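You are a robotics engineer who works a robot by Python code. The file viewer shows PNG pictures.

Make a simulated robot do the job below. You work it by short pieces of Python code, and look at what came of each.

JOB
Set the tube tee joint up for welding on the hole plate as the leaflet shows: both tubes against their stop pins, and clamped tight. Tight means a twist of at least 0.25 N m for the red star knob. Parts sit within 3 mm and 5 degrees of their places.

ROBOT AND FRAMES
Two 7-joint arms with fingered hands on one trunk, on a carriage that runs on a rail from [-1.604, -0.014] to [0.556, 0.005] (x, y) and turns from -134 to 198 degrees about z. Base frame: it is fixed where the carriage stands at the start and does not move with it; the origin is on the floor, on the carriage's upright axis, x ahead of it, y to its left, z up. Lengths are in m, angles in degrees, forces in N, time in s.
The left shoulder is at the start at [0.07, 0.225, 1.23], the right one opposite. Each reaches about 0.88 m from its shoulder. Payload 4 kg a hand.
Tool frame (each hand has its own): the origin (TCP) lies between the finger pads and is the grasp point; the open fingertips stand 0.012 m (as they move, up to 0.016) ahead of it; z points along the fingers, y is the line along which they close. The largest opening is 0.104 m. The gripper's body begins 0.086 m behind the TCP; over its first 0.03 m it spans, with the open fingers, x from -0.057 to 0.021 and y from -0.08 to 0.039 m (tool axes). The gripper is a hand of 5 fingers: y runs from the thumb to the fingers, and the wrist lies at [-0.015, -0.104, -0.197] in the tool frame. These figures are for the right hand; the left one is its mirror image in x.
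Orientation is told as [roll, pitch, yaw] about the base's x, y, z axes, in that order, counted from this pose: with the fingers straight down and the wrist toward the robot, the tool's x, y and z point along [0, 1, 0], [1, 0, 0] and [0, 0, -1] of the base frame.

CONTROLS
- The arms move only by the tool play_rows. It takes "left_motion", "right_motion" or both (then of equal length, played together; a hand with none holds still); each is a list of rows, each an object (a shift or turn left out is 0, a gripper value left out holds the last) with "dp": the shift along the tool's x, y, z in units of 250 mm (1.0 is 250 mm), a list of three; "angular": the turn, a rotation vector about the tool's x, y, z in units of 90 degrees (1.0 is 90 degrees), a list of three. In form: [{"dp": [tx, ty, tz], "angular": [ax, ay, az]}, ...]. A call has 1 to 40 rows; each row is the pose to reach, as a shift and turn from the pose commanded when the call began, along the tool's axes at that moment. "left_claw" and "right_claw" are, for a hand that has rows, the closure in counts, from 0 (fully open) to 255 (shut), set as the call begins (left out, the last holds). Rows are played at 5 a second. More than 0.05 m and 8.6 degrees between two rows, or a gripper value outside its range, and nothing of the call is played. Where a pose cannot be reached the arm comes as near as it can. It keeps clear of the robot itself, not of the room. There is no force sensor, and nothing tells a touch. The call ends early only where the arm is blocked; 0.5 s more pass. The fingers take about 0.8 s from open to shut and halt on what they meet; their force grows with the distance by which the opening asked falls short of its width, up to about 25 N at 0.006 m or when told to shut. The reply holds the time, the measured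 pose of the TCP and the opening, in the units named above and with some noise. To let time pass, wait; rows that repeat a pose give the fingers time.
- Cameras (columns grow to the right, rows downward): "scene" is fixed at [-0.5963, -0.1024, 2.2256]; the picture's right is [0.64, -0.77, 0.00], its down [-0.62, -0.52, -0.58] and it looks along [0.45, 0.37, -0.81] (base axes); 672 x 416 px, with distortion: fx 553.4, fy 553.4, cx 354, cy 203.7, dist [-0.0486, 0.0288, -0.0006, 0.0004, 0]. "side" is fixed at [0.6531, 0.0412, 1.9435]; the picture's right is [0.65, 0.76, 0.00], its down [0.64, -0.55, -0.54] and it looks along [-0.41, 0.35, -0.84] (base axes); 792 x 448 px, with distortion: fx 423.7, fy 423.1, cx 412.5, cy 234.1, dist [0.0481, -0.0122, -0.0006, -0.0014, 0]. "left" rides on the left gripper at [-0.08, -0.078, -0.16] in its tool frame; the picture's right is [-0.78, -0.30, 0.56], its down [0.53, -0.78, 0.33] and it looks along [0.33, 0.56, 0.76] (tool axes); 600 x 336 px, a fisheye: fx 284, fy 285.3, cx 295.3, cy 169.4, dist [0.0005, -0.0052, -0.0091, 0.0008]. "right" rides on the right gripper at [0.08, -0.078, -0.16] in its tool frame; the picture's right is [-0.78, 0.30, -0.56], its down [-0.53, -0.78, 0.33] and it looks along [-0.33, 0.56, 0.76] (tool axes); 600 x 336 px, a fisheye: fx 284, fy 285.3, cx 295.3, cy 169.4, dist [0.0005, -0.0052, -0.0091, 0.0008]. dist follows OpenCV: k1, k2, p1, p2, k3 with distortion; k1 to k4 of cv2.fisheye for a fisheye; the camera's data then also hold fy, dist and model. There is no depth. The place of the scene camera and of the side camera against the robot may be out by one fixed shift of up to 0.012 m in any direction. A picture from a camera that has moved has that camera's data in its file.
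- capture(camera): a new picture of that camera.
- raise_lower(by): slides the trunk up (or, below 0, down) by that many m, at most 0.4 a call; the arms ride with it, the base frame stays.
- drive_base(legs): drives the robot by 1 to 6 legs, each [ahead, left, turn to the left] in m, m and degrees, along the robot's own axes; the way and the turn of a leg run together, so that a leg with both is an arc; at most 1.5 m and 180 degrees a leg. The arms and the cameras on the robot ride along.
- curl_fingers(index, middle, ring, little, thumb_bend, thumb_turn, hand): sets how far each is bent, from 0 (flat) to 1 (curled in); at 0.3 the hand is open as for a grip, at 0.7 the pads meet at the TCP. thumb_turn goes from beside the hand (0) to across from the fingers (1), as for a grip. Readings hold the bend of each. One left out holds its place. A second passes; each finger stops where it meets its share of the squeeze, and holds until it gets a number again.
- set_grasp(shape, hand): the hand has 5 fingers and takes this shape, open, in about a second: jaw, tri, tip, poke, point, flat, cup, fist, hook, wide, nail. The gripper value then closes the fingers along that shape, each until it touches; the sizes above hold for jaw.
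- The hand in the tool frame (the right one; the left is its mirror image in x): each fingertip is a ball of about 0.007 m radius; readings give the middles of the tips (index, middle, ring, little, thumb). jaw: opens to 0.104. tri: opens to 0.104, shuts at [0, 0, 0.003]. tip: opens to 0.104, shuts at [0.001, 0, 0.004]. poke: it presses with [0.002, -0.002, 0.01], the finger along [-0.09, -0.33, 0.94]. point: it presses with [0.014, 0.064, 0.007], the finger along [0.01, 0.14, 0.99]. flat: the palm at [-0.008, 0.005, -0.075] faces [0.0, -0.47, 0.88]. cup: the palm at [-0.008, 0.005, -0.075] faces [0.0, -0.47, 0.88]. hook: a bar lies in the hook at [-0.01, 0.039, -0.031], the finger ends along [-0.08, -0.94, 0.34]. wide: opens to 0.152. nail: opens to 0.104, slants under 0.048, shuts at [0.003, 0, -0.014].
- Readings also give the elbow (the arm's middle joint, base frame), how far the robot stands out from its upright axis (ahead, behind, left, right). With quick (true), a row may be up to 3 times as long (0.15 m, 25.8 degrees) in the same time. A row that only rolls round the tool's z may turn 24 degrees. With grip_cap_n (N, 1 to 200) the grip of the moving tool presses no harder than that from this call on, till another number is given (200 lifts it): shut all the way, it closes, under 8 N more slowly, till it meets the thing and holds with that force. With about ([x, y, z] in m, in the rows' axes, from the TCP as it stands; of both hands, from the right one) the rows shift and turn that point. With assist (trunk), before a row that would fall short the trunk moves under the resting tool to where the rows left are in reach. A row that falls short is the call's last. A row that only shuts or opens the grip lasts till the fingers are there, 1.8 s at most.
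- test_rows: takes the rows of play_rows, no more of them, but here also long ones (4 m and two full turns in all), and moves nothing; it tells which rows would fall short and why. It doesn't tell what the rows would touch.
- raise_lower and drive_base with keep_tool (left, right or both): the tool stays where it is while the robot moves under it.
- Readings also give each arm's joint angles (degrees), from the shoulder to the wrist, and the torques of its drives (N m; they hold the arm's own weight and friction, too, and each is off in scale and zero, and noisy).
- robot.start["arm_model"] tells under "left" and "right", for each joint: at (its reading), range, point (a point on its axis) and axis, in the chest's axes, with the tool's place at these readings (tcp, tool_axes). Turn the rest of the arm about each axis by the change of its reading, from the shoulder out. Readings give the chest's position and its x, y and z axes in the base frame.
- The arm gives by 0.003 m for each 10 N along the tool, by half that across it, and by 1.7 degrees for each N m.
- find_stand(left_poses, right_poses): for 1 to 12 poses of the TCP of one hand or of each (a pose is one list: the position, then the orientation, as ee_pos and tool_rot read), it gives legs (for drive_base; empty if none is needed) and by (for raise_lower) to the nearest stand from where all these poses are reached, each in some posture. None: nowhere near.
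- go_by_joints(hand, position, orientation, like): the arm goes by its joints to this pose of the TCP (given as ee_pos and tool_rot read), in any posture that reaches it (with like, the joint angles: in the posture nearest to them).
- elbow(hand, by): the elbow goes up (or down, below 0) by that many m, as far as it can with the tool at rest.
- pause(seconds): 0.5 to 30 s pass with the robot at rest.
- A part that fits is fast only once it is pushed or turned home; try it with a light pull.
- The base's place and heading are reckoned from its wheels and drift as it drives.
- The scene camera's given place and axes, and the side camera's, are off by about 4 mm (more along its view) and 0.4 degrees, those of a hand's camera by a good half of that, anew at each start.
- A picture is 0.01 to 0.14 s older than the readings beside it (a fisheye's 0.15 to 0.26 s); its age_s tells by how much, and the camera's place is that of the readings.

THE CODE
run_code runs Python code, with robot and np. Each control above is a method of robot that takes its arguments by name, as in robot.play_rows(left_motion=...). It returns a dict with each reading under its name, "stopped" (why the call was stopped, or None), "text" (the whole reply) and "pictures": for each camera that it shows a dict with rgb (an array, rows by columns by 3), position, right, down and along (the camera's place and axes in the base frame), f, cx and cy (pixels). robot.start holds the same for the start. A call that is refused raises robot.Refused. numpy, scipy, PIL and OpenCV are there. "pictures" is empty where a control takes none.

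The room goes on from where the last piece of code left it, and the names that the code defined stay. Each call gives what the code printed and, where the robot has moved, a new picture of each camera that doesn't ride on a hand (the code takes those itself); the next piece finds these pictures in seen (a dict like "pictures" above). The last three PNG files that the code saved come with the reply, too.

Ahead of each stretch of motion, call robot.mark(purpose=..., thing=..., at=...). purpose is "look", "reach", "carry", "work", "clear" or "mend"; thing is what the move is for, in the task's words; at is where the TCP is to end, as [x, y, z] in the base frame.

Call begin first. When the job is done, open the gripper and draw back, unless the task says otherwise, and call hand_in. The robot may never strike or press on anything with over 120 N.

Request:
begin()

```text
The code runs in /workdir/runs/start0.
t: 0.0
left_ee_pos: [0.4047, 0.476, 1.1664]
left_tool_rot: [0.0, 0.0, -0.1]
left_width: 0.1038
left_shape: jaw
left_bend: [0.3, 0.3, 0.3, 0.3, 0.3, 0.97]
left_fingertips: [[-0.0056, 0.058, 0.0023], [0.0111, 0.0588, 0.0038], [0.0277, 0.06, 0.0001], [0.0432, 0.0566, -0.0189], [0.0008, -0.059, 0.0026]]
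left_joint angles: [-0.7, 71.5, 42.9, 117.7, 78.7, -99.9, 14.6]
left_joint torques: [6.03, 14.08, 3.98, 1.04, -0.3, 0.59, 0.04]
left_elbow: [0.0813, 0.5529, 1.1359]
right_ee_pos: [0.6246, 0.0296, 1.2159]
right_tool_rot: [0.1, 0.0, 0.0]
right_width: 0.1038
right_shape: jaw
right_bend: [0.3, 0.3, 0.3, 0.3, 0.3, 0.97]
right_fingertips: [[0.0058, 0.058, 0.0028], [-0.0109, 0.0589, 0.0037], [-0.0279, 0.0585, 0.0007], [-0.0428, 0.057, -0.019], [-0.0003, -0.0588, 0.0023]]
right_joint angles: [108.0, 11.0, -83.8, 77.2, -108.7, 88.2, -114.5]
right_joint torques: [16.75, 0.51, 6.89, -0.83, -0.56, -0.27, -0.13]
right_elbow: [0.3877, -0.2712, 1.3388]
trunk travel left (down, up): [-0.725, 0.215]
robot x, y, heading: [-0.0016, -0.0021, -0.3]
stands out: [0.777, 1.825, 0.619, 0.338]
chest position: [0.0009, -0.0, 1.2305]
chest axes: [[1.0, 0.0, 0.0], [0.0, 1.0, 0.0], [0.0, 0.0, 1.0]]
at 0 s; pictures: scene, side
```

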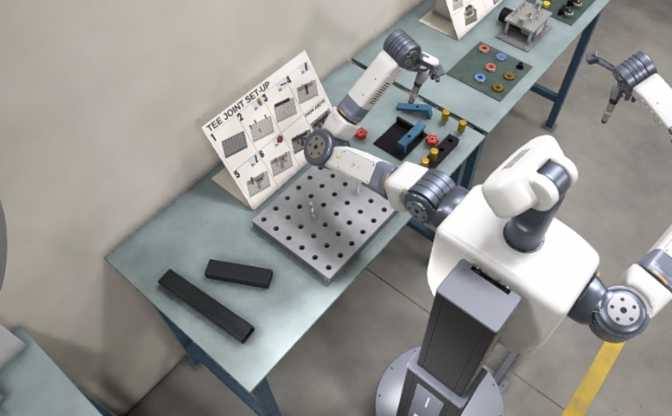

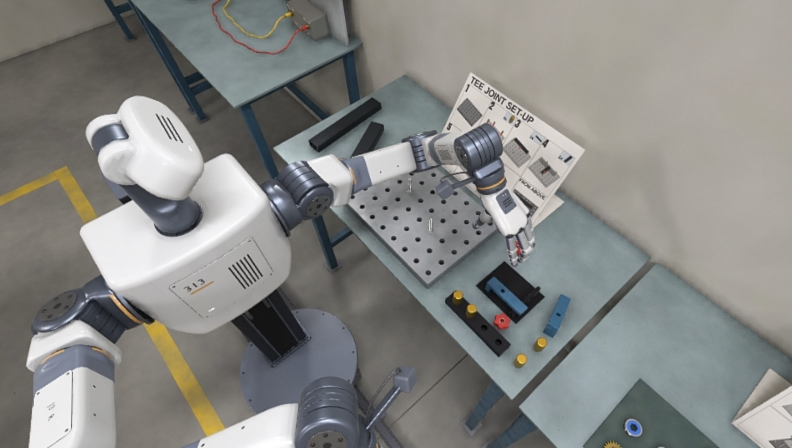

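```python
import cv2, json
from PIL import Image
print({k:v for k,v in robot.start.items() if k not in ('pictures','text')})
P={}
for c in ['scene','side','left','right']:
    r=robot.capture(camera=c)
    print(r.keys())
    P[c]=r['pictures'][c]
    print(c,{k:v for k,v in P[c].items() if k!='rgb'})
def save(name,img,box=None,s=3):
    if box: img=img[box[1]:box[3],box[0]:box[2]]
    img=cv2.resize(img,None,fx=s,fy=s,interpolation=cv2.INTER_CUBIC)
    Image.fromarray(img).save(name)
save('a.png',P['scene']['rgb'],(140,30,500,360),4)
save('b.png',P['left']['rgb'],None,2)
save('c.png',P['side']['rgb'],(290,60,620,390),4)
```

```text
{'stopped': None, 't': 0.0, 'left_ee_pos': [0.4047, 0.476, 1.1664], 'left_tool_rot': [0.0, 0.0, -0.1], 'left_width': 0.1038, 'left_shape': 'jaw', 'left_bend': [0.3, 0.3, 0.3, 0.3, 0.3, 0.97], 'left_fingertips': [[-0.0056, 0.058, 0.0023], [0.0111, 0.0588, 0.0038], [0.0277, 0.06, 0.0001], [0.0432, 0.0566, -0.0189], [0.0008, -0.059, 0.0026]], 'left_joint angles': [-0.7, 71.5, 42.9, 117.7, 78.7, -99.9, 14.6], 'left_joint torques': [6.03, 14.08, 3.98, 1.04, -0.3, 0.59, 0.04], 'left_elbow': [0.0813, 0.5529, 1.1359], 'right_ee_pos': [0.6246, 0.0296, 1.2159], 'right_tool_rot': [0.1, 0.0, 0.0], 'right_width': 0.1038, 'right_shape': 'jaw', 'right_bend': [0.3, 0.3, 0.3, 0.3, 0.3, 0.97], 'right_fingertips': [[0.0058, 0.058, 0.0028], [-0.0109, 0.0589, 0.0037], [-0.0279, 0.0585, 0.0007], [-0.0428, 0.057, -0.019], [-0.0003, -0.0588, 0.0023]], 'right_joint angles': [108.0, 11.0, -83.8, 77.2, -108.7, 88.2, -114.5], 'right_joint torques': [16.75, 0.51, 6.89, -0.83, -0.56, -0.27, -0.13], 'right_elbow': [0.3877, -0.2712, 1.3388], 'trunk travel left (down, up)': [-0.725, 0.215], 'robot x, y, heading': [-0.0016, -0.0021, -0.3], 'stands out': [0.777, 1.825, 0.619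, 0.338], 'chest position': [0.0009, -0.0, 1.2305], 'chest axes': [[1.0, 0.0, 0.0], [0.0, 1.0, 0.0], [0.0, 0.0, 1.0]], 'arm_model': {'left': {'at': [-0.72, 71.5, 42.9, 117.67, 78.7, -99.89, 14.65], 'range': [[-66.0, 170.0], [-23.0, 147.0], [-147.0, 147.0], [2.0, 144.0], [-164.0, 164.0], [-115.0, 115.0], [-172.0, 172.0]], 'point': [[0.07, 0.155, 0.0], [0.07, 0.225, 0.0], [0.0696, 0.3217, -0.0324], [0.0834, 0.5517, -0.0951], [0.1576, 0.545, -0.0221], [0.3007, 0.4908, 0.1326], [0.3338, 0.4908, 0.0887]], 'axis': [[0.0, -1.0, 0.0], [0.9999, 0.0, -0.0125], [0.004, -0.9483, 0.3173], [0.672, -0.2324, -0.7031], [-0.6577, 0.2491, -0.7109], [-0.2021, -0.9675, -0.152], [-0.6019, 0.0003, 0.7986]], 'slides': [False, False, False, False, False, False, False], 'tcp': [0.4051, 0.4758, -0.0646], 'tool_axes': [[0.0002, 1.0, -0.0002], [1.0, -0.0002, 0.0001], [0.0001, -0.0002, -1.0]]}, 'right': {'at': [108.02, 10.95, -83.76, 77.17, -108.68, 88.25, -114.51], 'range': [[-66.0, 170.0], [-23.0, 147.0], [-147.0, 147.0], [2.0, 144.0], [-164.0, 164.0], [-115.0, 115.0], [-172.0, 172.0]], 'point': [[0.07, -0.155, 0.0], [0.07, -0.225, 0.0], [0.1652, -0.2444, 0.031], [0.3903, -0.2701, 0.1065], [0.4437, -0.185, 0.1348], [0.5198, 0.0129, 0.1838], [0.5529, 0.0129, 0.1399]], 'axis': [[0.0, -1.0, 0.0], [0.3094, 0.0, -0.9509], [0.9336, -0.19, 0.3038], [-0.3272, -0.1067, 0.9389], [0.3497, 0.9094, 0.2252], [-0.7268, 0.415, -0.5472], [0.6015, 0.0002, -0.7989]], 'slides': [False, False, False, False, False, False, False], 'tcp': [0.6241, 0.0279, -0.0135], 'tool_axes': [[0.0, 1.0, 0.0002], [1.0, 0.0, -0.0004], [-0.0004, 0.0002, -1.0]]}}}
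dict_keys(['stopped', 'text', 'taken', 'pictures'])
scene {'position': array([-0.5963, -0.1024,  2.2256]), 'right': array([ 0.641 , -0.7675,  0.    ]), 'down': array([-0.6239, -0.5211, -0.5824]), 'along': array([ 0.447 ,  0.3734, -0.8129]), 'f': 553.4, 'cx': 354.0, 'cy': 203.7, 'fy': 553.4, 'dist': array([-0.0486,  0.0288, -0.0006,  0.0004,  0.    ]), 'model': 'radial', 'age_s': 0.041}
dict_keys(['stopped', 'text', 'taken', 'pictures'])
side {'position': array([0.6531, 0.0412, 1.9435]), 'right': array([0.6533, 0.7571, 0.    ]), 'down': array([ 0.6392, -0.5516, -0.5359]), 'along': array([-0.4057,  0.3501, -0.8443]), 'f': 423.7, 'cx': 412.5, 'cy': 234.1, 'fy': 423.1, 'dist': array([ 0.0481, -0.0122, -0.0006, -0.0014,  0.    ]), 'model': 'radial', 'age_s': 0.031}
dict_keys(['stopped', 'text', 'taken', 'pictures'])
left {'position': array([0.3266, 0.3951, 1.3251]), 'right': array([-0.2965, -0.7756, -0.5573]), 'down': array([-0.7763,  0.5356, -0.3324]), 'along': array([ 0.5563,  0.3341, -0.7609]), 'f': 284.0, 'cx': 295.3, 'cy': 169.4, 'fy': 285.3, 'dist': array([ 0.0005, -0.0052, -0.0091,  0.0008]), 'model': 'fisheye', 'age_s': 0.19}
dict_keys(['stopped', 'text', 'taken', 'pictures'])
right {'position': array([0.5469, 0.1078, 1.3757]), 'right': array([ 0.2953, -0.776 ,  0.5573]), 'down': array([-0.7776, -0.5342, -0.3318]), 'along': array([ 0.5552, -0.3354, -0.7611]), 'f': 284.0, 'cx': 295.3, 'cy': 169.4, 'fy': 285.3, 'dist': array([ 0.0005, -0.0052, -0.0091,  0.0008]), 'model': 'fisheye', 'age_s': 0.191}
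at 0 s; pictures: a.png, b.png, c.png
```

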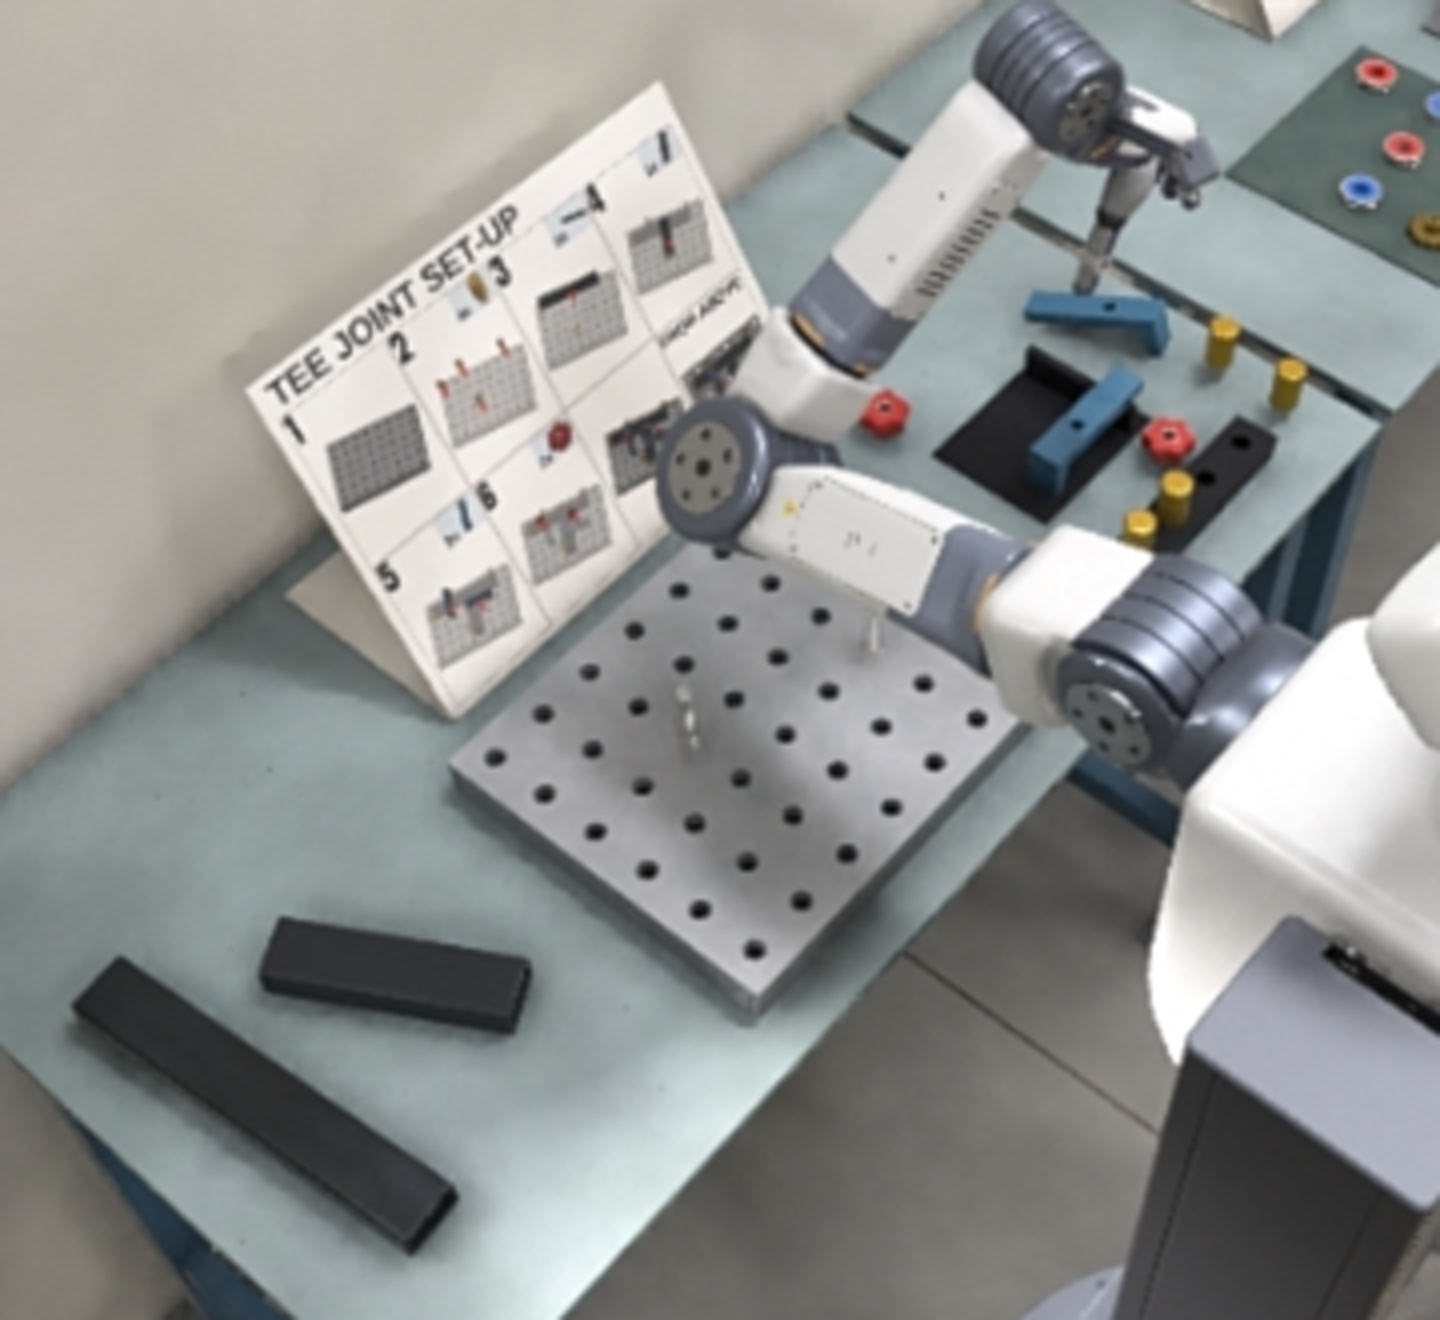

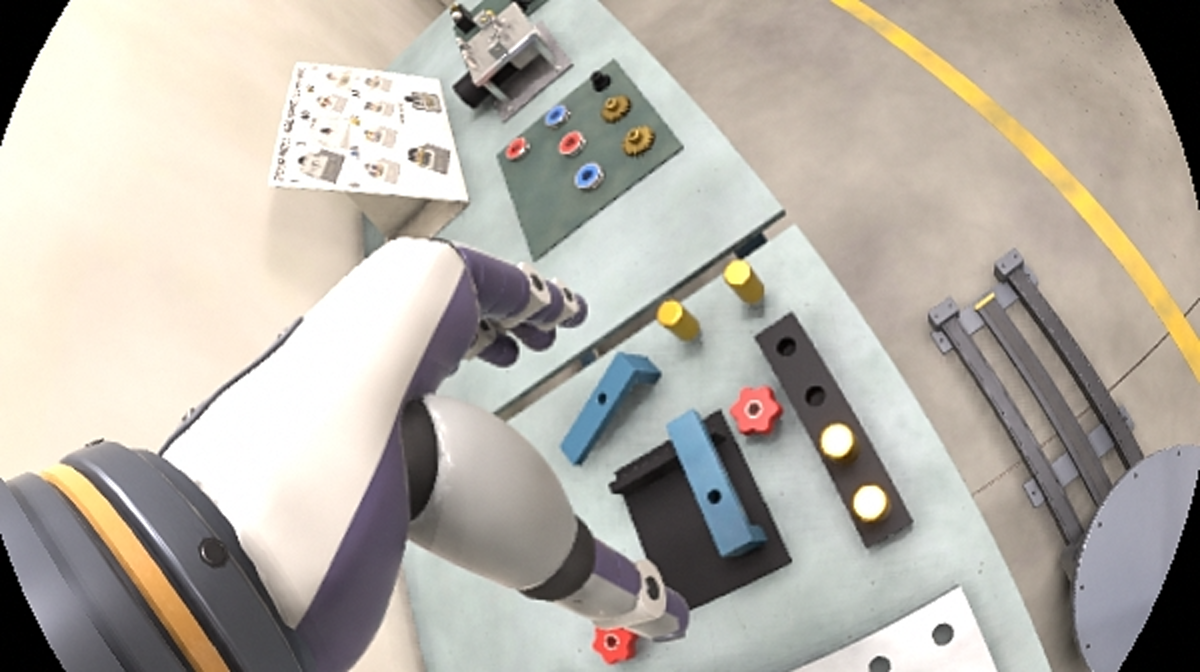

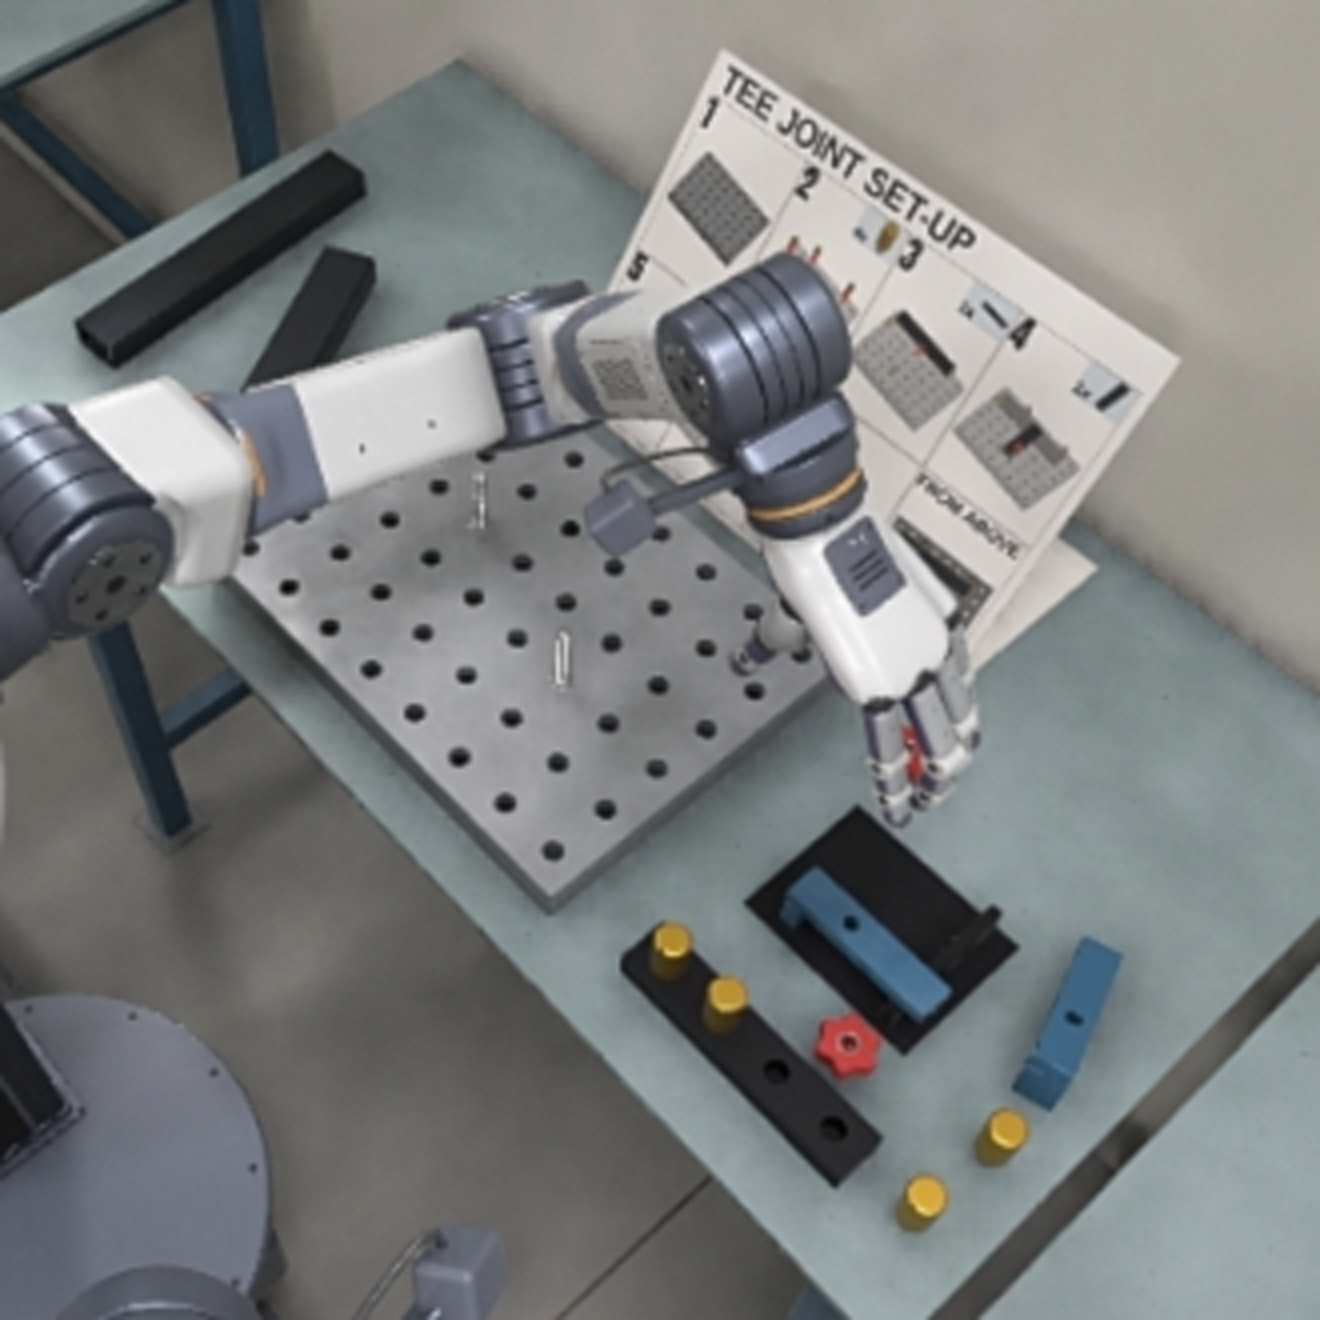

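```python
from scipy.spatial.transform import Rotation as Rot
from scipy.optimize import least_squares
def cap(c,n=1):
    ps=[robot.capture(camera=c)['pictures'][c] for _ in range(n)]
    p=dict(ps[-1]); 
    if n>1: p['rgb']=np.clip(np.mean([q['rgb'].astype(float) for q in ps],0)+.5,0,255).astype(np.uint8)
    return p
def KM(p): return np.array([[p['f'],0,p['cx']],[0,p['fy'],p['cy']],[0,0,1.]])
def RM(p): return np.array([p['right'],p['down'],p['along']],float)
def ray(p,uv):
    uv=np.array(uv,float).reshape(-1,1,2)
    if p['model']=='fisheye':
        x=(uv[:,0,0]-p['cx'])/p['f']; y=(uv[:,0,1]-p['cy'])/p['fy']
        rd=np.hypot(x,y); th=rd.copy(); k=p['dist']
        for _ in range(20):
            th=rd/(1+k[0]*th**2+k[1]*th**4+k[2]*th**6+k[3]*th**8)
        s=np.sin(th)/np.maximum(rd,1e-9)
        d=np.c_[x*s,y*s,np.cos(th)]
    else:
        n=cv2.undistortPoints(uv,KM(p),np.array(p['dist'],float)).reshape(-1,2)
        d=np.c_[n,np.ones(len(n))]
    d=d@RM(p); d/=np.linalg.norm(d,axis=1)[:,None]
    return d if len(d)>1 else d[0]
def proj(p,X):
    X=np.array(X,float).reshape(-1,3); c=(X-p['position'])@RM(p).T
    if p['model']=='fisheye':
        r=np.hypot(c[:,0],c[:,1]); th=np.arctan2(r,c[:,2]); k=p['dist']
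        td=th*(1+k[0]*th**2+k[1]*th**4+k[2]*th**6+k[3]*th**8)
        s=td/np.maximum(r,1e-12)
        uv=np.c_[p['f']*c[:,0]*s+p['cx'],p['fy']*c[:,1]*s+p['cy']]
    else:
        uv=cv2.projectPoints(c,np.zeros(3),np.zeros(3),KM(p),np.array(p['dist'],float))[0].reshape(-1,2)
    return uv if len(uv)>1 else uv[0]
def onz(p,uv,z):
    d=ray(p,uv); o=np.array(p['position'])
    if d.ndim==1: return o+d*(z-o[2])/d[2]
    return o+d*((z-o[2])/d[:,2])[:,None]
def tri(obs):
    A=np.zeros((3,3));b=np.zeros(3)
    for p,uv in obs:
        d=ray(p,uv);M=np.eye(3)-np.outer(d,d);A+=M;b+=M@p['position']
    X=np.linalg.solve(A,b)
    return X,[np.round(proj(p,X)-uv,1) for p,uv in obs]
np.set_printoptions(precision=4,suppress=True,linewidth=150)
S0=cap('scene',8);D0=cap('side',8);L0=cap('left',8)
sa=lambda u,v:(140+(u+.5)/4-.5,30+(v+.5)/4-.5)
sc=lambda u,v:(290+(u+.5)/4-.5,60+(v+.5)/4-.5)
sb=lambda u,v:((u+.5)/2-.5,(v+.5)/2-.5)
for n,a,c,b in [('pinA',(1224,328),(1007,1129),(672,314)),('pinB',(1290,370),(928,1194),(738,273)),('pinC',(1177,484),(727,993),(837,441)),('pinD',(1140,522),(672,942),(870,503)),('knob1',(1169,436),(848,1043),(754,409)),('clamp1hole',(1078,425),(851,922),(714,496)),('clamp2hole',(1109,306),(1074,1017),(602,398)),('rackhole4',(1241,441),(833,1128),(787,346))]:
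    print(n,tri([(S0,sa(*a)),(D0,sc(*c))]),tri([(S0,sa(*a)),(D0,sc(*c)),(L0,sb(*b))]))
print('stud top',tri([(S0,sa(684,690)),(D0,sc(479,477))]))
print('tube corner',tri([(S0,sa(120,957)),(D0,sc(365,172))]))
print('table corner',tri([(S0,(105,258)),(D0,sc(458,60))]))
print('leaflet TL',tri([(S0,sa(245,390)),(D0,sc(723,50))]))
print('leaflet TR',tri([(S0,sa(661,83)),(D0,sc(1181,360))]))
save('a.png',S0['rgb'],(195,45,345,215),8)
save('c.png',D0['rgb'],(435,65,595,235),8)
```

```text
pinA (array([0.6047, 0.5039, 0.917 ]), [array([0.4, 0.5]), array([ 0.6, -0.6])]) (array([0.6027, 0.5003, 0.9166]), [array([1. , 1.4]), array([-1. , -0.3]), array([-4.2,  0.1])])
pinB (array([0.5997, 0.4361, 0.9172]), [array([0.3, 0.3]), array([ 0.4, -0.5])]) (array([0.597 , 0.4316, 0.9192]), [array([1.1, 1. ]), array([-1.5, -0.4]), array([-4.3,  0.4])])
pinC (array([0.432 , 0.4322, 0.9267]), [array([0.3, 0.3]), array([ 0.4, -0.4])]) (array([0.4287, 0.4279, 0.9298]), [array([0.9, 1. ]), array([-1.6, -0.8]), array([-4.9, -0.6])])
pinD (array([0.3831, 0.4317, 0.9252]), [array([0.5, 0.5]), array([ 0.6, -0.6])]) (array([0.3794, 0.4271, 0.9291]), [array([1.1, 1.1]), array([-1.5, -1.2]), array([-5.1, -1.1])])
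knob1 (array([0.4996, 0.4819, 0.8894]), [array([0.4, 0.4]), array([ 0.5, -0.5])]) (array([0.497 , 0.4781, 0.8907]), [array([0.9, 1.1]), array([-1.2, -0.5]), array([-4.1, -0.3])])
clamp1hole (array([0.4463, 0.5369, 0.9092]), [array([0.2, 0.2]), array([ 0.3, -0.3])]) (array([0.4438, 0.5335, 0.9095]), [array([0.6, 1.1]), array([-1.3, -0.2]), array([-4.3, -0.6])])
clamp2hole (array([0.5837, 0.6041, 0.8951]), [array([0.3, 0.4]), array([ 0.5, -0.5])]) (array([0.5827, 0.602 , 0.893 ]), [array([0.6, 1.3]), array([-0.6,  0. ]), array([-3.2, -0.1])])
rackhole4 (array([0.5319, 0.4332, 0.8903]), [array([0.5, 0.4]), array([ 0.6, -0.6])]) (array([0.5287, 0.429 , 0.8924]), [array([1.1, 1.2]), array([-1.3, -0.8]), array([-4.3, -0.3])])
stud top (array([0.0249, 0.5734, 0.9597]), [array([0.6, 0.7]), array([ 0.6, -0.7])])
tube corner (array([-0.3569,  0.76  ,  0.891 ]), [array([-0.3, -0.4]), array([-0.2,  0.3])])
table corner (array([-0.4493,  0.9483,  0.8634]), [array([-0.3, -0.4]), array([-0.2,  0.3])])
leaflet TL (array([-0.0621,  0.8879,  1.1252]), [array([0.1, 0.1]), array([ 0.1, -0.1])])
leaflet TR (array([0.3557, 0.889 , 1.1255]), [array([-0.,  0.]), array([ 0., -0.])])
at 0 s; pictures: a.png, c.png
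```

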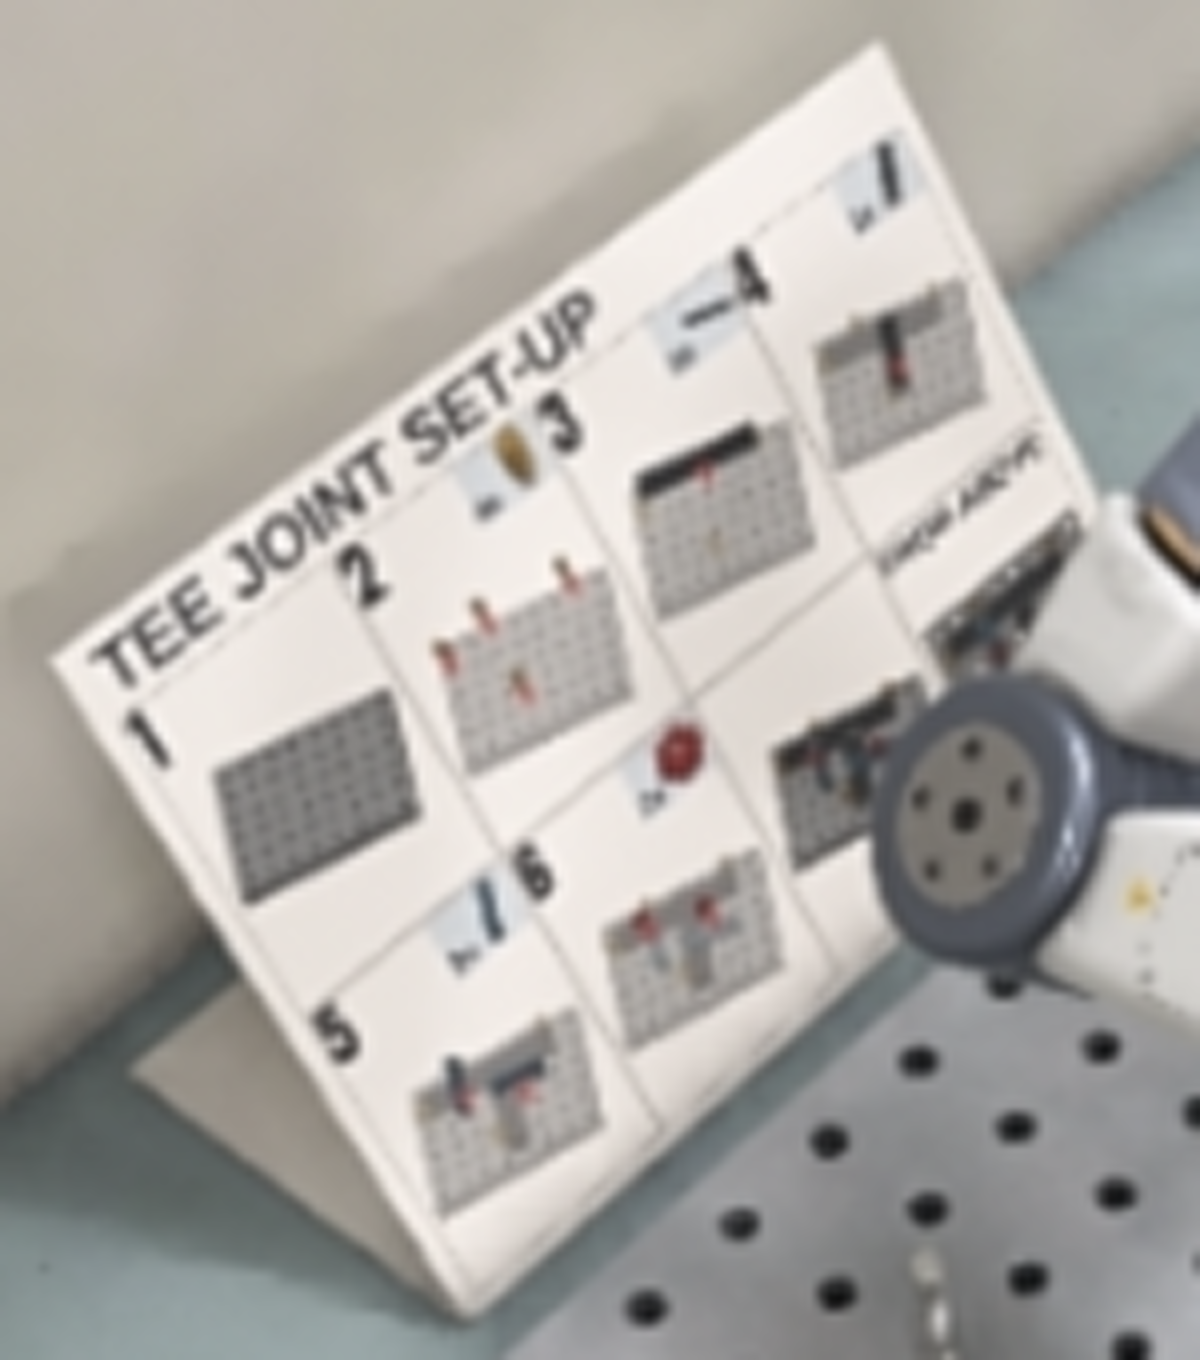

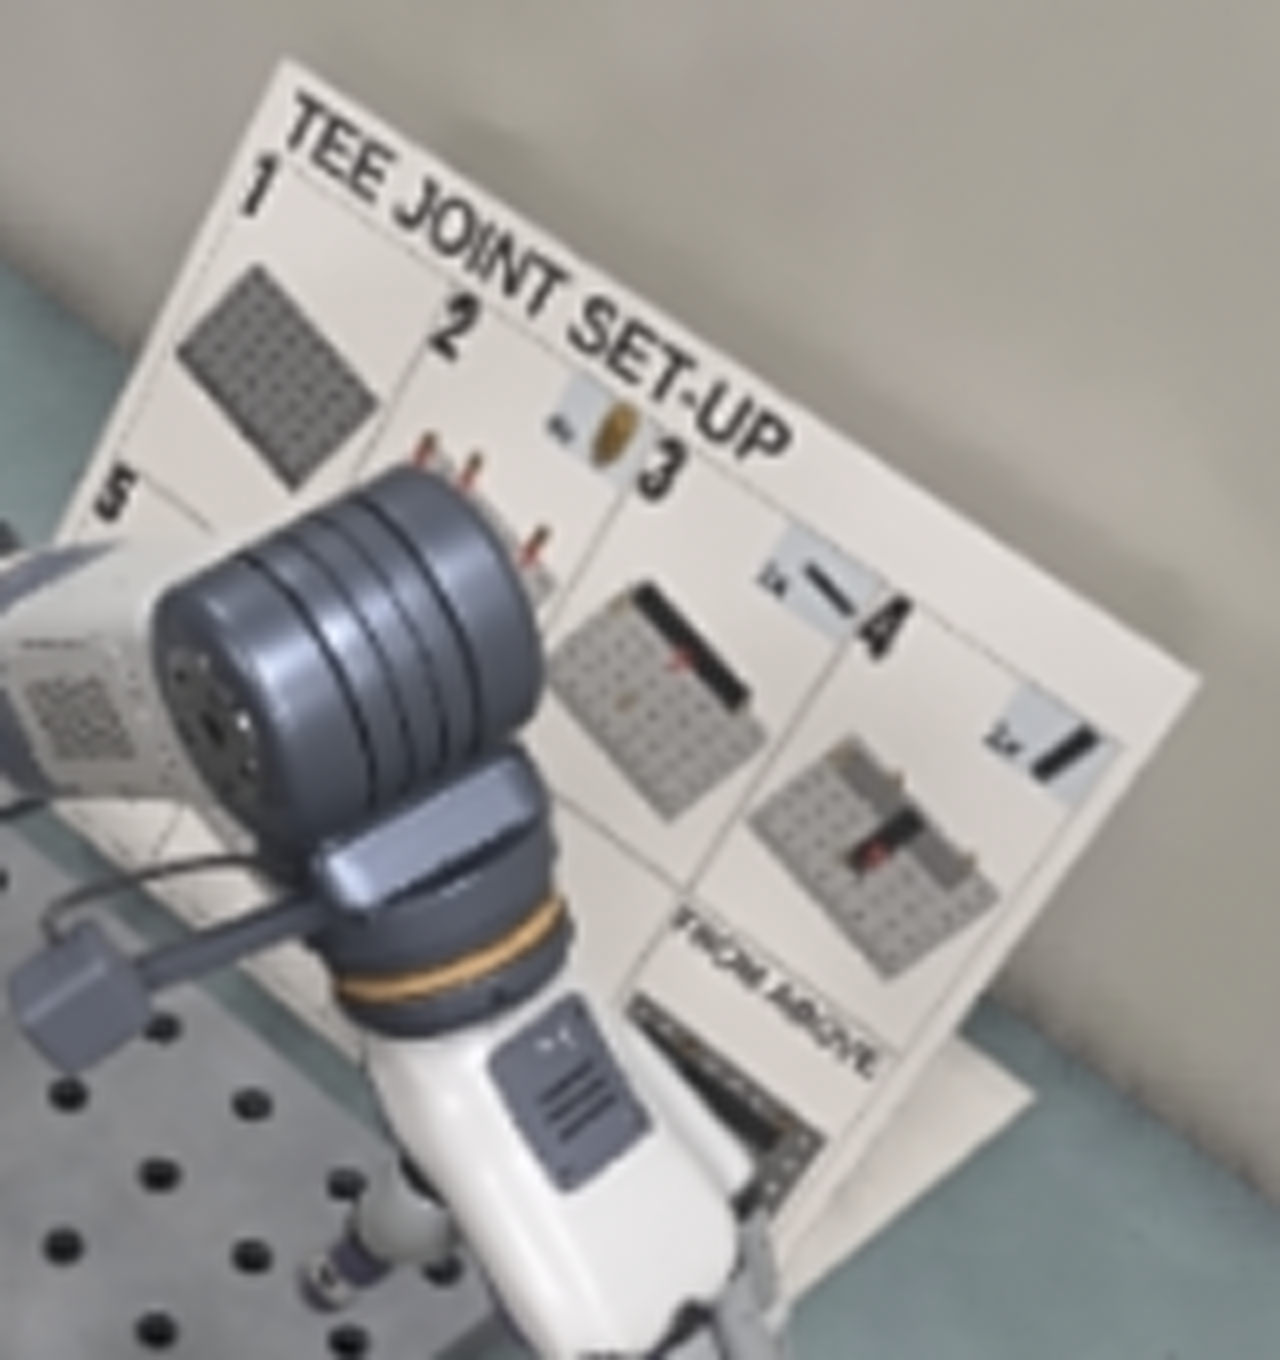

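```python
print('plate corners', onz(S0,[sa(451,765),sa(757,997)],0.89), onz(D0,[sc(551,892)],0.89))
print(tri([(S0,sa(754,949)),(D0,sc(250,546))]), tri([(S0,sa(977,718)),(D0,sc(459,757))]))
for n,a in [('longtube',[(120,957),(73,1003),(458,1194),(412,1240)]),('short',[(281,918),(262,968),(531,960),(517,1015)])]:
    print(n,onz(S0,[sa(*q) for q in a],0.891))
print('holes',onz(S0,[sa(*q) for q in [(754,949),(801,901),(977,718),(700,909),(495,757),(722,549)]],0.89))
print('holes',onz(D0,[sc(*q) for q in [(553,850),(505,802),(250,546),(605,809),(802,654)]],0.89))
print('stud bases',onz(D0,[sc(479,528),sc(562,686)],0.89))
R0=np.array([[0,1,0],[1,0,0],[0,0,-1.]]).T
def toR(rpy): return Rot.from_euler('xyz',rpy,degrees=True).as_matrix()@R0
def toRPY(R): return Rot.from_matrix(R@R0.T).as_euler('xyz',degrees=True)
AM=robot.start['arm_model']
def fk(h,q,allp=False):
    m=AM[h];R=np.eye(3);t=np.zeros(3);pts=[]
    for i in range(7):
        a=np.array(m['axis'][i]);a=a/np.linalg.norm(a);p=np.array(m['point'][i])
        pts.append(R@p+t)
        Ri=Rot.from_rotvec(a*np.radians(q[i]-m['at'][i])).as_matrix()
        t=t+R@(p-Ri@p);R=R@Ri
    P_=R@np.array(m['tcp'])+t;Rt=R@np.array(m['tool_axes']).T
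    return (P_,Rt,pts) if allp else (P_,Rt)
print(robot.find_stand(right_poses=[[0.6,0.5,0.92,0,0,90],[0.38,0.43,0.92,0,0,90],[-0.07,0.65,0.92,0,0,90],[0.25,0.7,0.92,0,0,90]],left_poses=[[-0.36,0.62,0.88,0,0,90],[0.1,0.66,0.9,0,0,90],[0.1,0.55,0.9,0,0,0]]))
```

```text
plate corners [[-0.0986  0.6986  0.89  ]
 [-0.0978  0.4027  0.89  ]] [0.2931 0.4058 0.89  ]
(array([-0.0753,  0.4242,  0.9002]), [array([0.1, 0.1]), array([ 0.1, -0.1])]) (array([0.1738, 0.4255, 0.8993]), [array([0.3, 0.3]), array([ 0.4, -0.4])])
longtube [[-0.357   0.7585  0.891 ]
 [-0.4006  0.7552  0.891 ]
 [-0.328   0.4556  0.891 ]
 [-0.3686  0.4556  0.891 ]]
short [[-0.2646  0.6965  0.891 ]
 [-0.2994  0.6768  0.891 ]
 [-0.1762  0.5398  0.891 ]
 [-0.2123  0.5174  0.891 ]]
holes [[-0.0713  0.4288  0.89  ]
 [-0.0217  0.4289  0.89  ]
 [ 0.1795  0.4309  0.89  ]
 [-0.0716  0.4785  0.89  ]
 [-0.0731  0.679   0.89  ]
 [ 0.1788  0.6828  0.89  ]]
holes [[ 0.27    0.4284  0.89  ]
 [ 0.2194  0.4281  0.89  ]
 [-0.0823  0.4273  0.89  ]
 [ 0.2698  0.4779  0.89  ]
 [ 0.2691  0.6793  0.89  ]]
stud bases [[0.0206 0.5741 0.89  ]
 [0.173  0.5243 0.89  ]]
{'stopped': None, 'text': 'legs: [[0.0666, 0.0006, 0.0], [0.0, 0.0, 90.0]]\nby: 0.0', 'legs': [[0.0666, 0.0006, 0.0], [0.0, 0.0, 90.0]], 'by': 0.0, 'pictures': {}}
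at 0 s; pictures: scene, side
```

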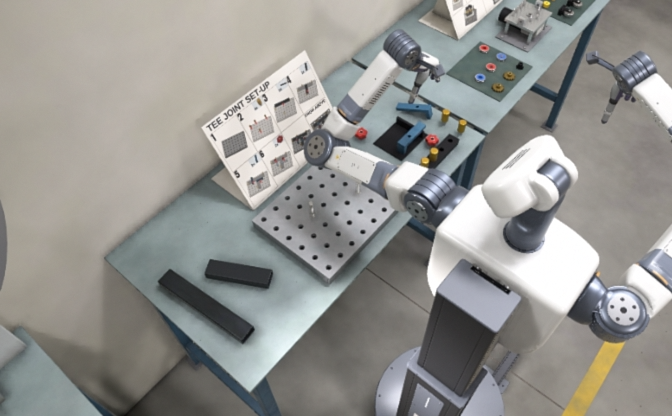

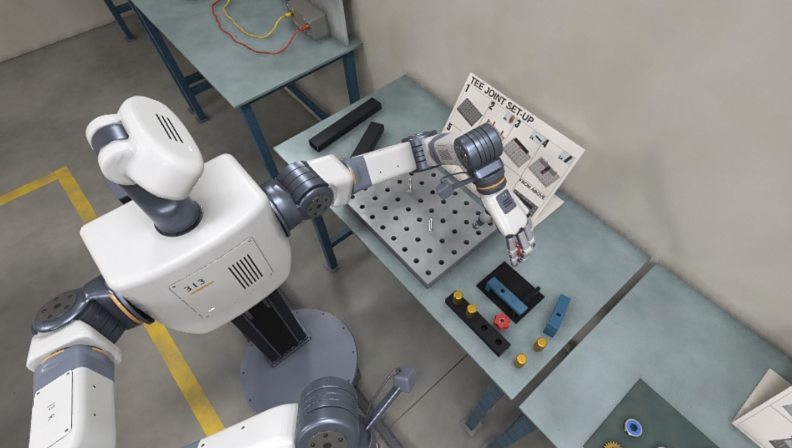

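```python
def chest(bx,bz,hd=90):
    return np.array([bx,0,bz]),Rot.from_euler('z',hd,degrees=True).as_matrix()
def fkj(h,q):
    m=AM[h];R=np.eye(3);t=np.zeros(3);pts=[];axs=[]
    for i in range(7):
        a=AX[h][i];p=PT[h][i]
        pts.append(R@p+t);axs.append(R@a)
        th=np.radians(q[i]-m['at'][i]);K=KK[h][i]
        Ri=np.eye(3)+np.sin(th)*K+(1-np.cos(th))*K@K
        t=t+R@(p-Ri@p);R=R@Ri
    P_=R@np.array(m['tcp'])+t;Rt=R@np.array(m['tool_axes']).T
    pts=np.array(pts);axs=np.array(axs)
    J=np.vstack([np.cross(axs,P_-pts).T,axs.T])
    return P_,Rt,J,pts
AX={h:[np.array(a)/np.linalg.norm(a) for a in AM[h]['axis']] for h in AM}
PT={h:[np.array(a) for a in AM[h]['point']] for h in AM}
KK={h:[np.array([[0,-a[2],a[1]],[a[2],0,-a[0]],[-a[1],a[0],0]]) for a in AX[h]] for h in AM}
def ik(h,Pw,Rw,q0,ch,it=60,mid=0.3):
    c,Rc=ch;Pt=Rc.T@(np.array(Pw)-c);Rt=Rc.T@Rw
    rg=np.array(AM[h]['range']);q=np.array(q0,float);md=rg.mean(1);hw=(rg[:,1]-rg[:,0])/2
    for k in range(it):
        P_,R_,J,pts=fkj(h,q)
        e=np.r_[Pt-P_,0.3*Rot.from_matrix(Rt@R_.T).as_rotvec()]
        J=J.copy();J[3:]*=0.3
        Jp=J.T@np.linalg.inv(J@J.T+1e-4*np.eye(6))
        g=-((q-md)/hw)**5*mid*(k<it-8)
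        dq=Jp@e+(np.eye(7)-Jp@J)@g
        dq*=min(1,0.25/max(abs(dq).max(),1e-9))
        q=np.clip(q+np.degrees(dq),rg[:,0]+1,rg[:,1]-1)
    P_,R_,J,pts=fkj(h,q)
    err=np.linalg.norm(np.r_[Pt-P_,0.3*Rot.from_matrix(Rt@R_.T).as_rotvec()])
    marg=np.minimum(q-rg[:,0],rg[:,1]-q).min()
    return q,err,marg,(Rc@pts.T).T+c
qR=robot.start['right_joint angles'];qL=robot.start['left_joint angles']
for bz in (1.23,1.33,1.42):
  for bx in (0.1,0.2):
    ch=chest(bx,bz)
    print('stand',bx,bz)
    for h,q0,pts in (('right',qR,[(0.6,0.5,0.92),(0.38,0.43,0.93),(0.175,0.525,0.96),(0.025,0.575,0.96),(-0.075,0.625,0.93)]),('left',qL,[(-0.36,0.6,0.89),(0.1,0.64,0.92),(0.025,0.575,0.96)])):
        for p in pts:
            qs,e,m,_=ik(h,p,toR([0,0,90]),q0,ch,it=80)
            out=[]
            for sg in (-1,1):
                q=qs.copy();y=90
                while abs(y-90)<200:
                    q2,e2,m2,_=ik(h,p,toR([0,0,y+sg*15]),q,ch,it=22)
                    if e2>0.002 or m2<3: break
                    q=q2;y+=sg*15
                out.append(y)
            print(' ',h,p,np.round(qs),round(e,4),round(m),out)
```

```text
stand 0.1 1.23
  right (0.6, 0.5, 0.92) [  53.   89.  -72.  101. -108.   36. -159.] 0.0 13 [-120, 90]
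  right (0.38, 0.43, 0.93) [  54.   78.  -75.  136. -144.   64. -111.] 0.0 8 [-120, 120]
  right (0.175, 0.525, 0.96) [  92.   33. -106.  116. -133.   75.  -87.] 0.0 28 [-120, 135]
  right (0.025, 0.575, 0.96) [  95.    6. -108.   90. -124.   71.  -85.] 0.0 29 [15, 150]
  right (-0.075, 0.625, 0.93) [  86.  -14. -106.   56. -123.   67.  -98.] 0.0 9 [75, 135]
  left (-0.36, 0.6, 0.89) [ 30.  59. -29.  85.  56. -56.  12.] 0.0 59 [0, 240]
  left (0.1, 0.64, 0.92) [-65. 146.  54.  95.  56. -53. 102.] 0.2682 1 [90, 90]
  left (0.025, 0.575, 0.96) [-65. 146.  53. 108.  56. -56. 100.] 0.11 1 [90, 90]
stand 0.2 1.23
  right (0.6, 0.5, 0.92) [  59.   83.  -77.  114. -127.   46. -135.] 0.0 30 [-120, 105]
  right (0.38, 0.43, 0.93) [  72.   59.  -94.  138. -148.   79.  -94.] 0.0 6 [-120, 135]
  right (0.175, 0.525, 0.96) [  97.   15. -110.  106. -127.   75.  -78.] 0.0 37 [-120, 150]
  right (0.025, 0.575, 0.96) [  92.  -11. -106.   71. -121.   73.  -88.] 0.0 12 [75, 150]
  right (-0.075, 0.625, 0.93) [  82.  -22. -102.   35. -124.   68. -104.] 0.1234 1 [90, 90]
  left (-0.36, 0.6, 0.89) [ 31.  58. -20.  68.  66. -56. -10.] 0.0 59 [45, 225]
  left (0.1, 0.64, 0.92) [-65. 146.  47.  95.  56. -45.  95.] 0.1606 1 [90, 90]
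  left (0.025, 0.575, 0.96) [-63. 145.  41. 111.  54. -45.  95.] 0.0 2 [45, 90]
stand 0.1 1.33
  right (0.6, 0.5, 0.92) [  56.   81.  -89.   93. -118.   23. -150.] 0.0 22 [-120, 90]
  right (0.38, 0.43, 0.93) [  29.   71.  -65.  126. -161.   58. -109.] 0.0 3 [90, 120]
  right (0.175, 0.525, 0.96) [  79.   31. -108.  110. -147.   71.  -84.] 0.0 17 [-120, 150]
  right (0.025, 0.575, 0.96) [  83.    4. -112.   83. -135.   67.  -82.] 0.0 27 [30, 150]
  right (-0.075, 0.625, 0.93) [  74.  -18. -109.   44. -130.   59.  -97.] 0.0 5 [90, 135]
  left (-0.36, 0.6, 0.89) [ 22.  47. -21.  74.  49. -50.   3.] 0.0 65 [30, 225]
  left (0.1, 0.64, 0.92) [ 52.  11. -69.  73.  19. -70.  61.] 0.0 34 [-15, 165]
  left (0.025, 0.575, 0.96) [ 50.  28. -68. 100.  22. -79.  65.] 0.0 36 [-105, 195]
stand 0.2 1.33
  right (0.6, 0.5, 0.92) [  44.   76.  -75.  105. -142.   36. -126.] 0.0 22 [-120, 105]
  right (0.38, 0.43, 0.93) [  55.   55.  -94.  128. -163.   72.  -92.] 0.0092 1 [90, 150]
  right (0.175, 0.525, 0.96) [  84.   13. -114.  100. -140.   72.  -75.] 0.0 24 [-120, 150]
  right (0.025, 0.575, 0.96) [  80.  -13. -110.   64. -131.   67.  -87.] 0.0 10 [75, 150]
  right (-0.075, 0.625, 0.93) [  68.  -22. -106.   10. -128.   55. -110.] 0.2801 1 [90, 90]
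  left (-0.36, 0.6, 0.89) [ 27.  47. -12.  56.  60. -50. -22.] 0.0 54 [60, 210]
  left (0.1, 0.64, 0.92) [ 46.  23. -60.  82.  21. -68.  52.] 0.0 46 [-15, 195]
  left (0.025, 0.575, 0.96) [ 43.  40. -58. 104.  26. -73.  55.] 0.0 40 [-105, 210]
stand 0.1 1.42
  right (0.6, 0.5, 0.92) [  49.   72.  -93.   80. -131.   13. -138.] 0.0 33 [-75, 105]
  right (0.38, 0.43, 0.93) [   7.   58.  -46.  114. -163.   52. -118.] 0.0437 1 [90, 135]
  right (0.175, 0.525, 0.96) [  69.   28. -111.   99. -157.   64.  -81.] 0.0 7 [-120, 150]
  right (0.025, 0.575, 0.96) [  73.    0. -115.   72. -143.   61.  -81.] 0.0 21 [45, 135]
  right (-0.075, 0.625, 0.93) [  61.  -22. -111.   19. -133.   46. -104.] 0.0787 1 [90, 90]
  left (-0.36, 0.6, 0.89) [ 22.  37. -17.  59.  48. -41. -10.] 0.0 57 [45, 195]
  left (0.1, 0.64, 0.92) [ 45.   5. -67.  59.  12. -58.  60.] 0.0 28 [15, 135]
  left (0.025, 0.575, 0.96) [ 34.  21. -57.  89.   9. -70.  56.] 0.0 44 [-45, 210]
stand 0.2 1.42
  right (0.6, 0.5, 0.92) [  26.   66.  -61.   93. -150.   31. -128.] 0.0 14 [75, 105]
  right (0.38, 0.43, 0.93) [  51.   50. -102.  115. -163.   64.  -85.] 0.0718 1 [90, 90]
  right (0.175, 0.525, 0.96) [  74.   10. -117.   89. -149.   66.  -73.] 0.0 15 [-15, 150]
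  right (0.025, 0.575, 0.96) [  69.  -17. -113.   50. -138.   60.  -87.] 0.0 6 [90, 135]
  right (-0.075, 0.625, 0.93) [  61.  -22. -117.   17. -131.   52. -100.] 0.2261 1 [90, 90]
  left (-0.36, 0.6, 0.89) [ 33.  36.  -6.  33.  61. -42. -42.] 0.0 31 [75, 180]
  left (0.1, 0.64, 0.92) [ 39.  17. -56.  69.  13. -57.  50.] 0.0 40 [0, 165]
  left (0.025, 0.575, 0.96) [ 28.  32. -47.  94.  15. -64.  47.] 0.0 50 [-60, 240]
at 0 s; pictures: none, as the robot has not moved
```

```python
robot.mark(purpose="reach",thing="stop pins and hole plate",at=[0.07,0.625,1.216])
r=robot.drive_base(legs=[[0.10,0.001,0],[0,0,90]])
print(r['text'])
ST=r
R1=cap('right',8);L1=cap('left',8);S1=cap('scene',8);D1=cap('side',8)
save('a.png',R1['rgb'],None,2.5)
save('b.png',L1['rgb'],None,2.5)
```

```text
t: 4.8
left_ee_pos: [-0.3737, 0.4108, 1.1654]
left_tool_rot: [-0.2, 0.0, 89.5]
left_width: 0.1038
left_shape: jaw
left_bend: [0.3, 0.3, 0.3, 0.3, 0.3, 0.97]
left_fingertips: [[-0.0056, 0.058, 0.0023], [0.0111, 0.0588, 0.0038], [0.0277, 0.06, 0.0001], [0.0432, 0.0566, -0.0189], [0.0008, -0.059, 0.0026]]
left_joint angles: [-0.7, 71.4, 42.9, 117.7, 78.7, -99.9, 14.6]
left_joint torques: [6.17, 14.86, 3.83, 1.2, -0.18, 0.61, 0.05]
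left_elbow: [-0.4522, 0.0902, 1.135]
right_ee_pos: [0.0776, 0.626, 1.2164]
right_tool_rot: [-0.1, -0.1, 89.5]
right_width: 0.1036
right_shape: jaw
right_bend: [0.3, 0.3, 0.3, 0.3, 0.3, 0.97]
right_fingertips: [[0.0058, 0.058, 0.0028], [-0.0109, 0.0589, 0.0037], [-0.0279, 0.0585, 0.0007], [-0.0428, 0.057, -0.019], [-0.0003, -0.0588, 0.0023]]
right_joint angles: [108.0, 10.9, -83.8, 77.1, -108.7, 88.3, -114.5]
right_joint torques: [16.64, 1.03, 7.2, -0.14, -0.69, -0.18, -0.13]
right_elbow: [0.3709, 0.3903, 1.337]
trunk travel left (down, up): [-0.725, 0.215]
robot x, y, heading: [0.0984, 0.002, 89.4]
stands out: [0.7, 0.228, 1.926, 0.678]
chest position: [0.0989, 0.0009, 1.2302]
chest axes: [[0.0101, 0.9999, 0.0002], [-0.9999, 0.0101, -0.0005], [-0.0005, -0.0002, 1.0]]
at 5 s; pictures: scene, side, a.png, b.png
```

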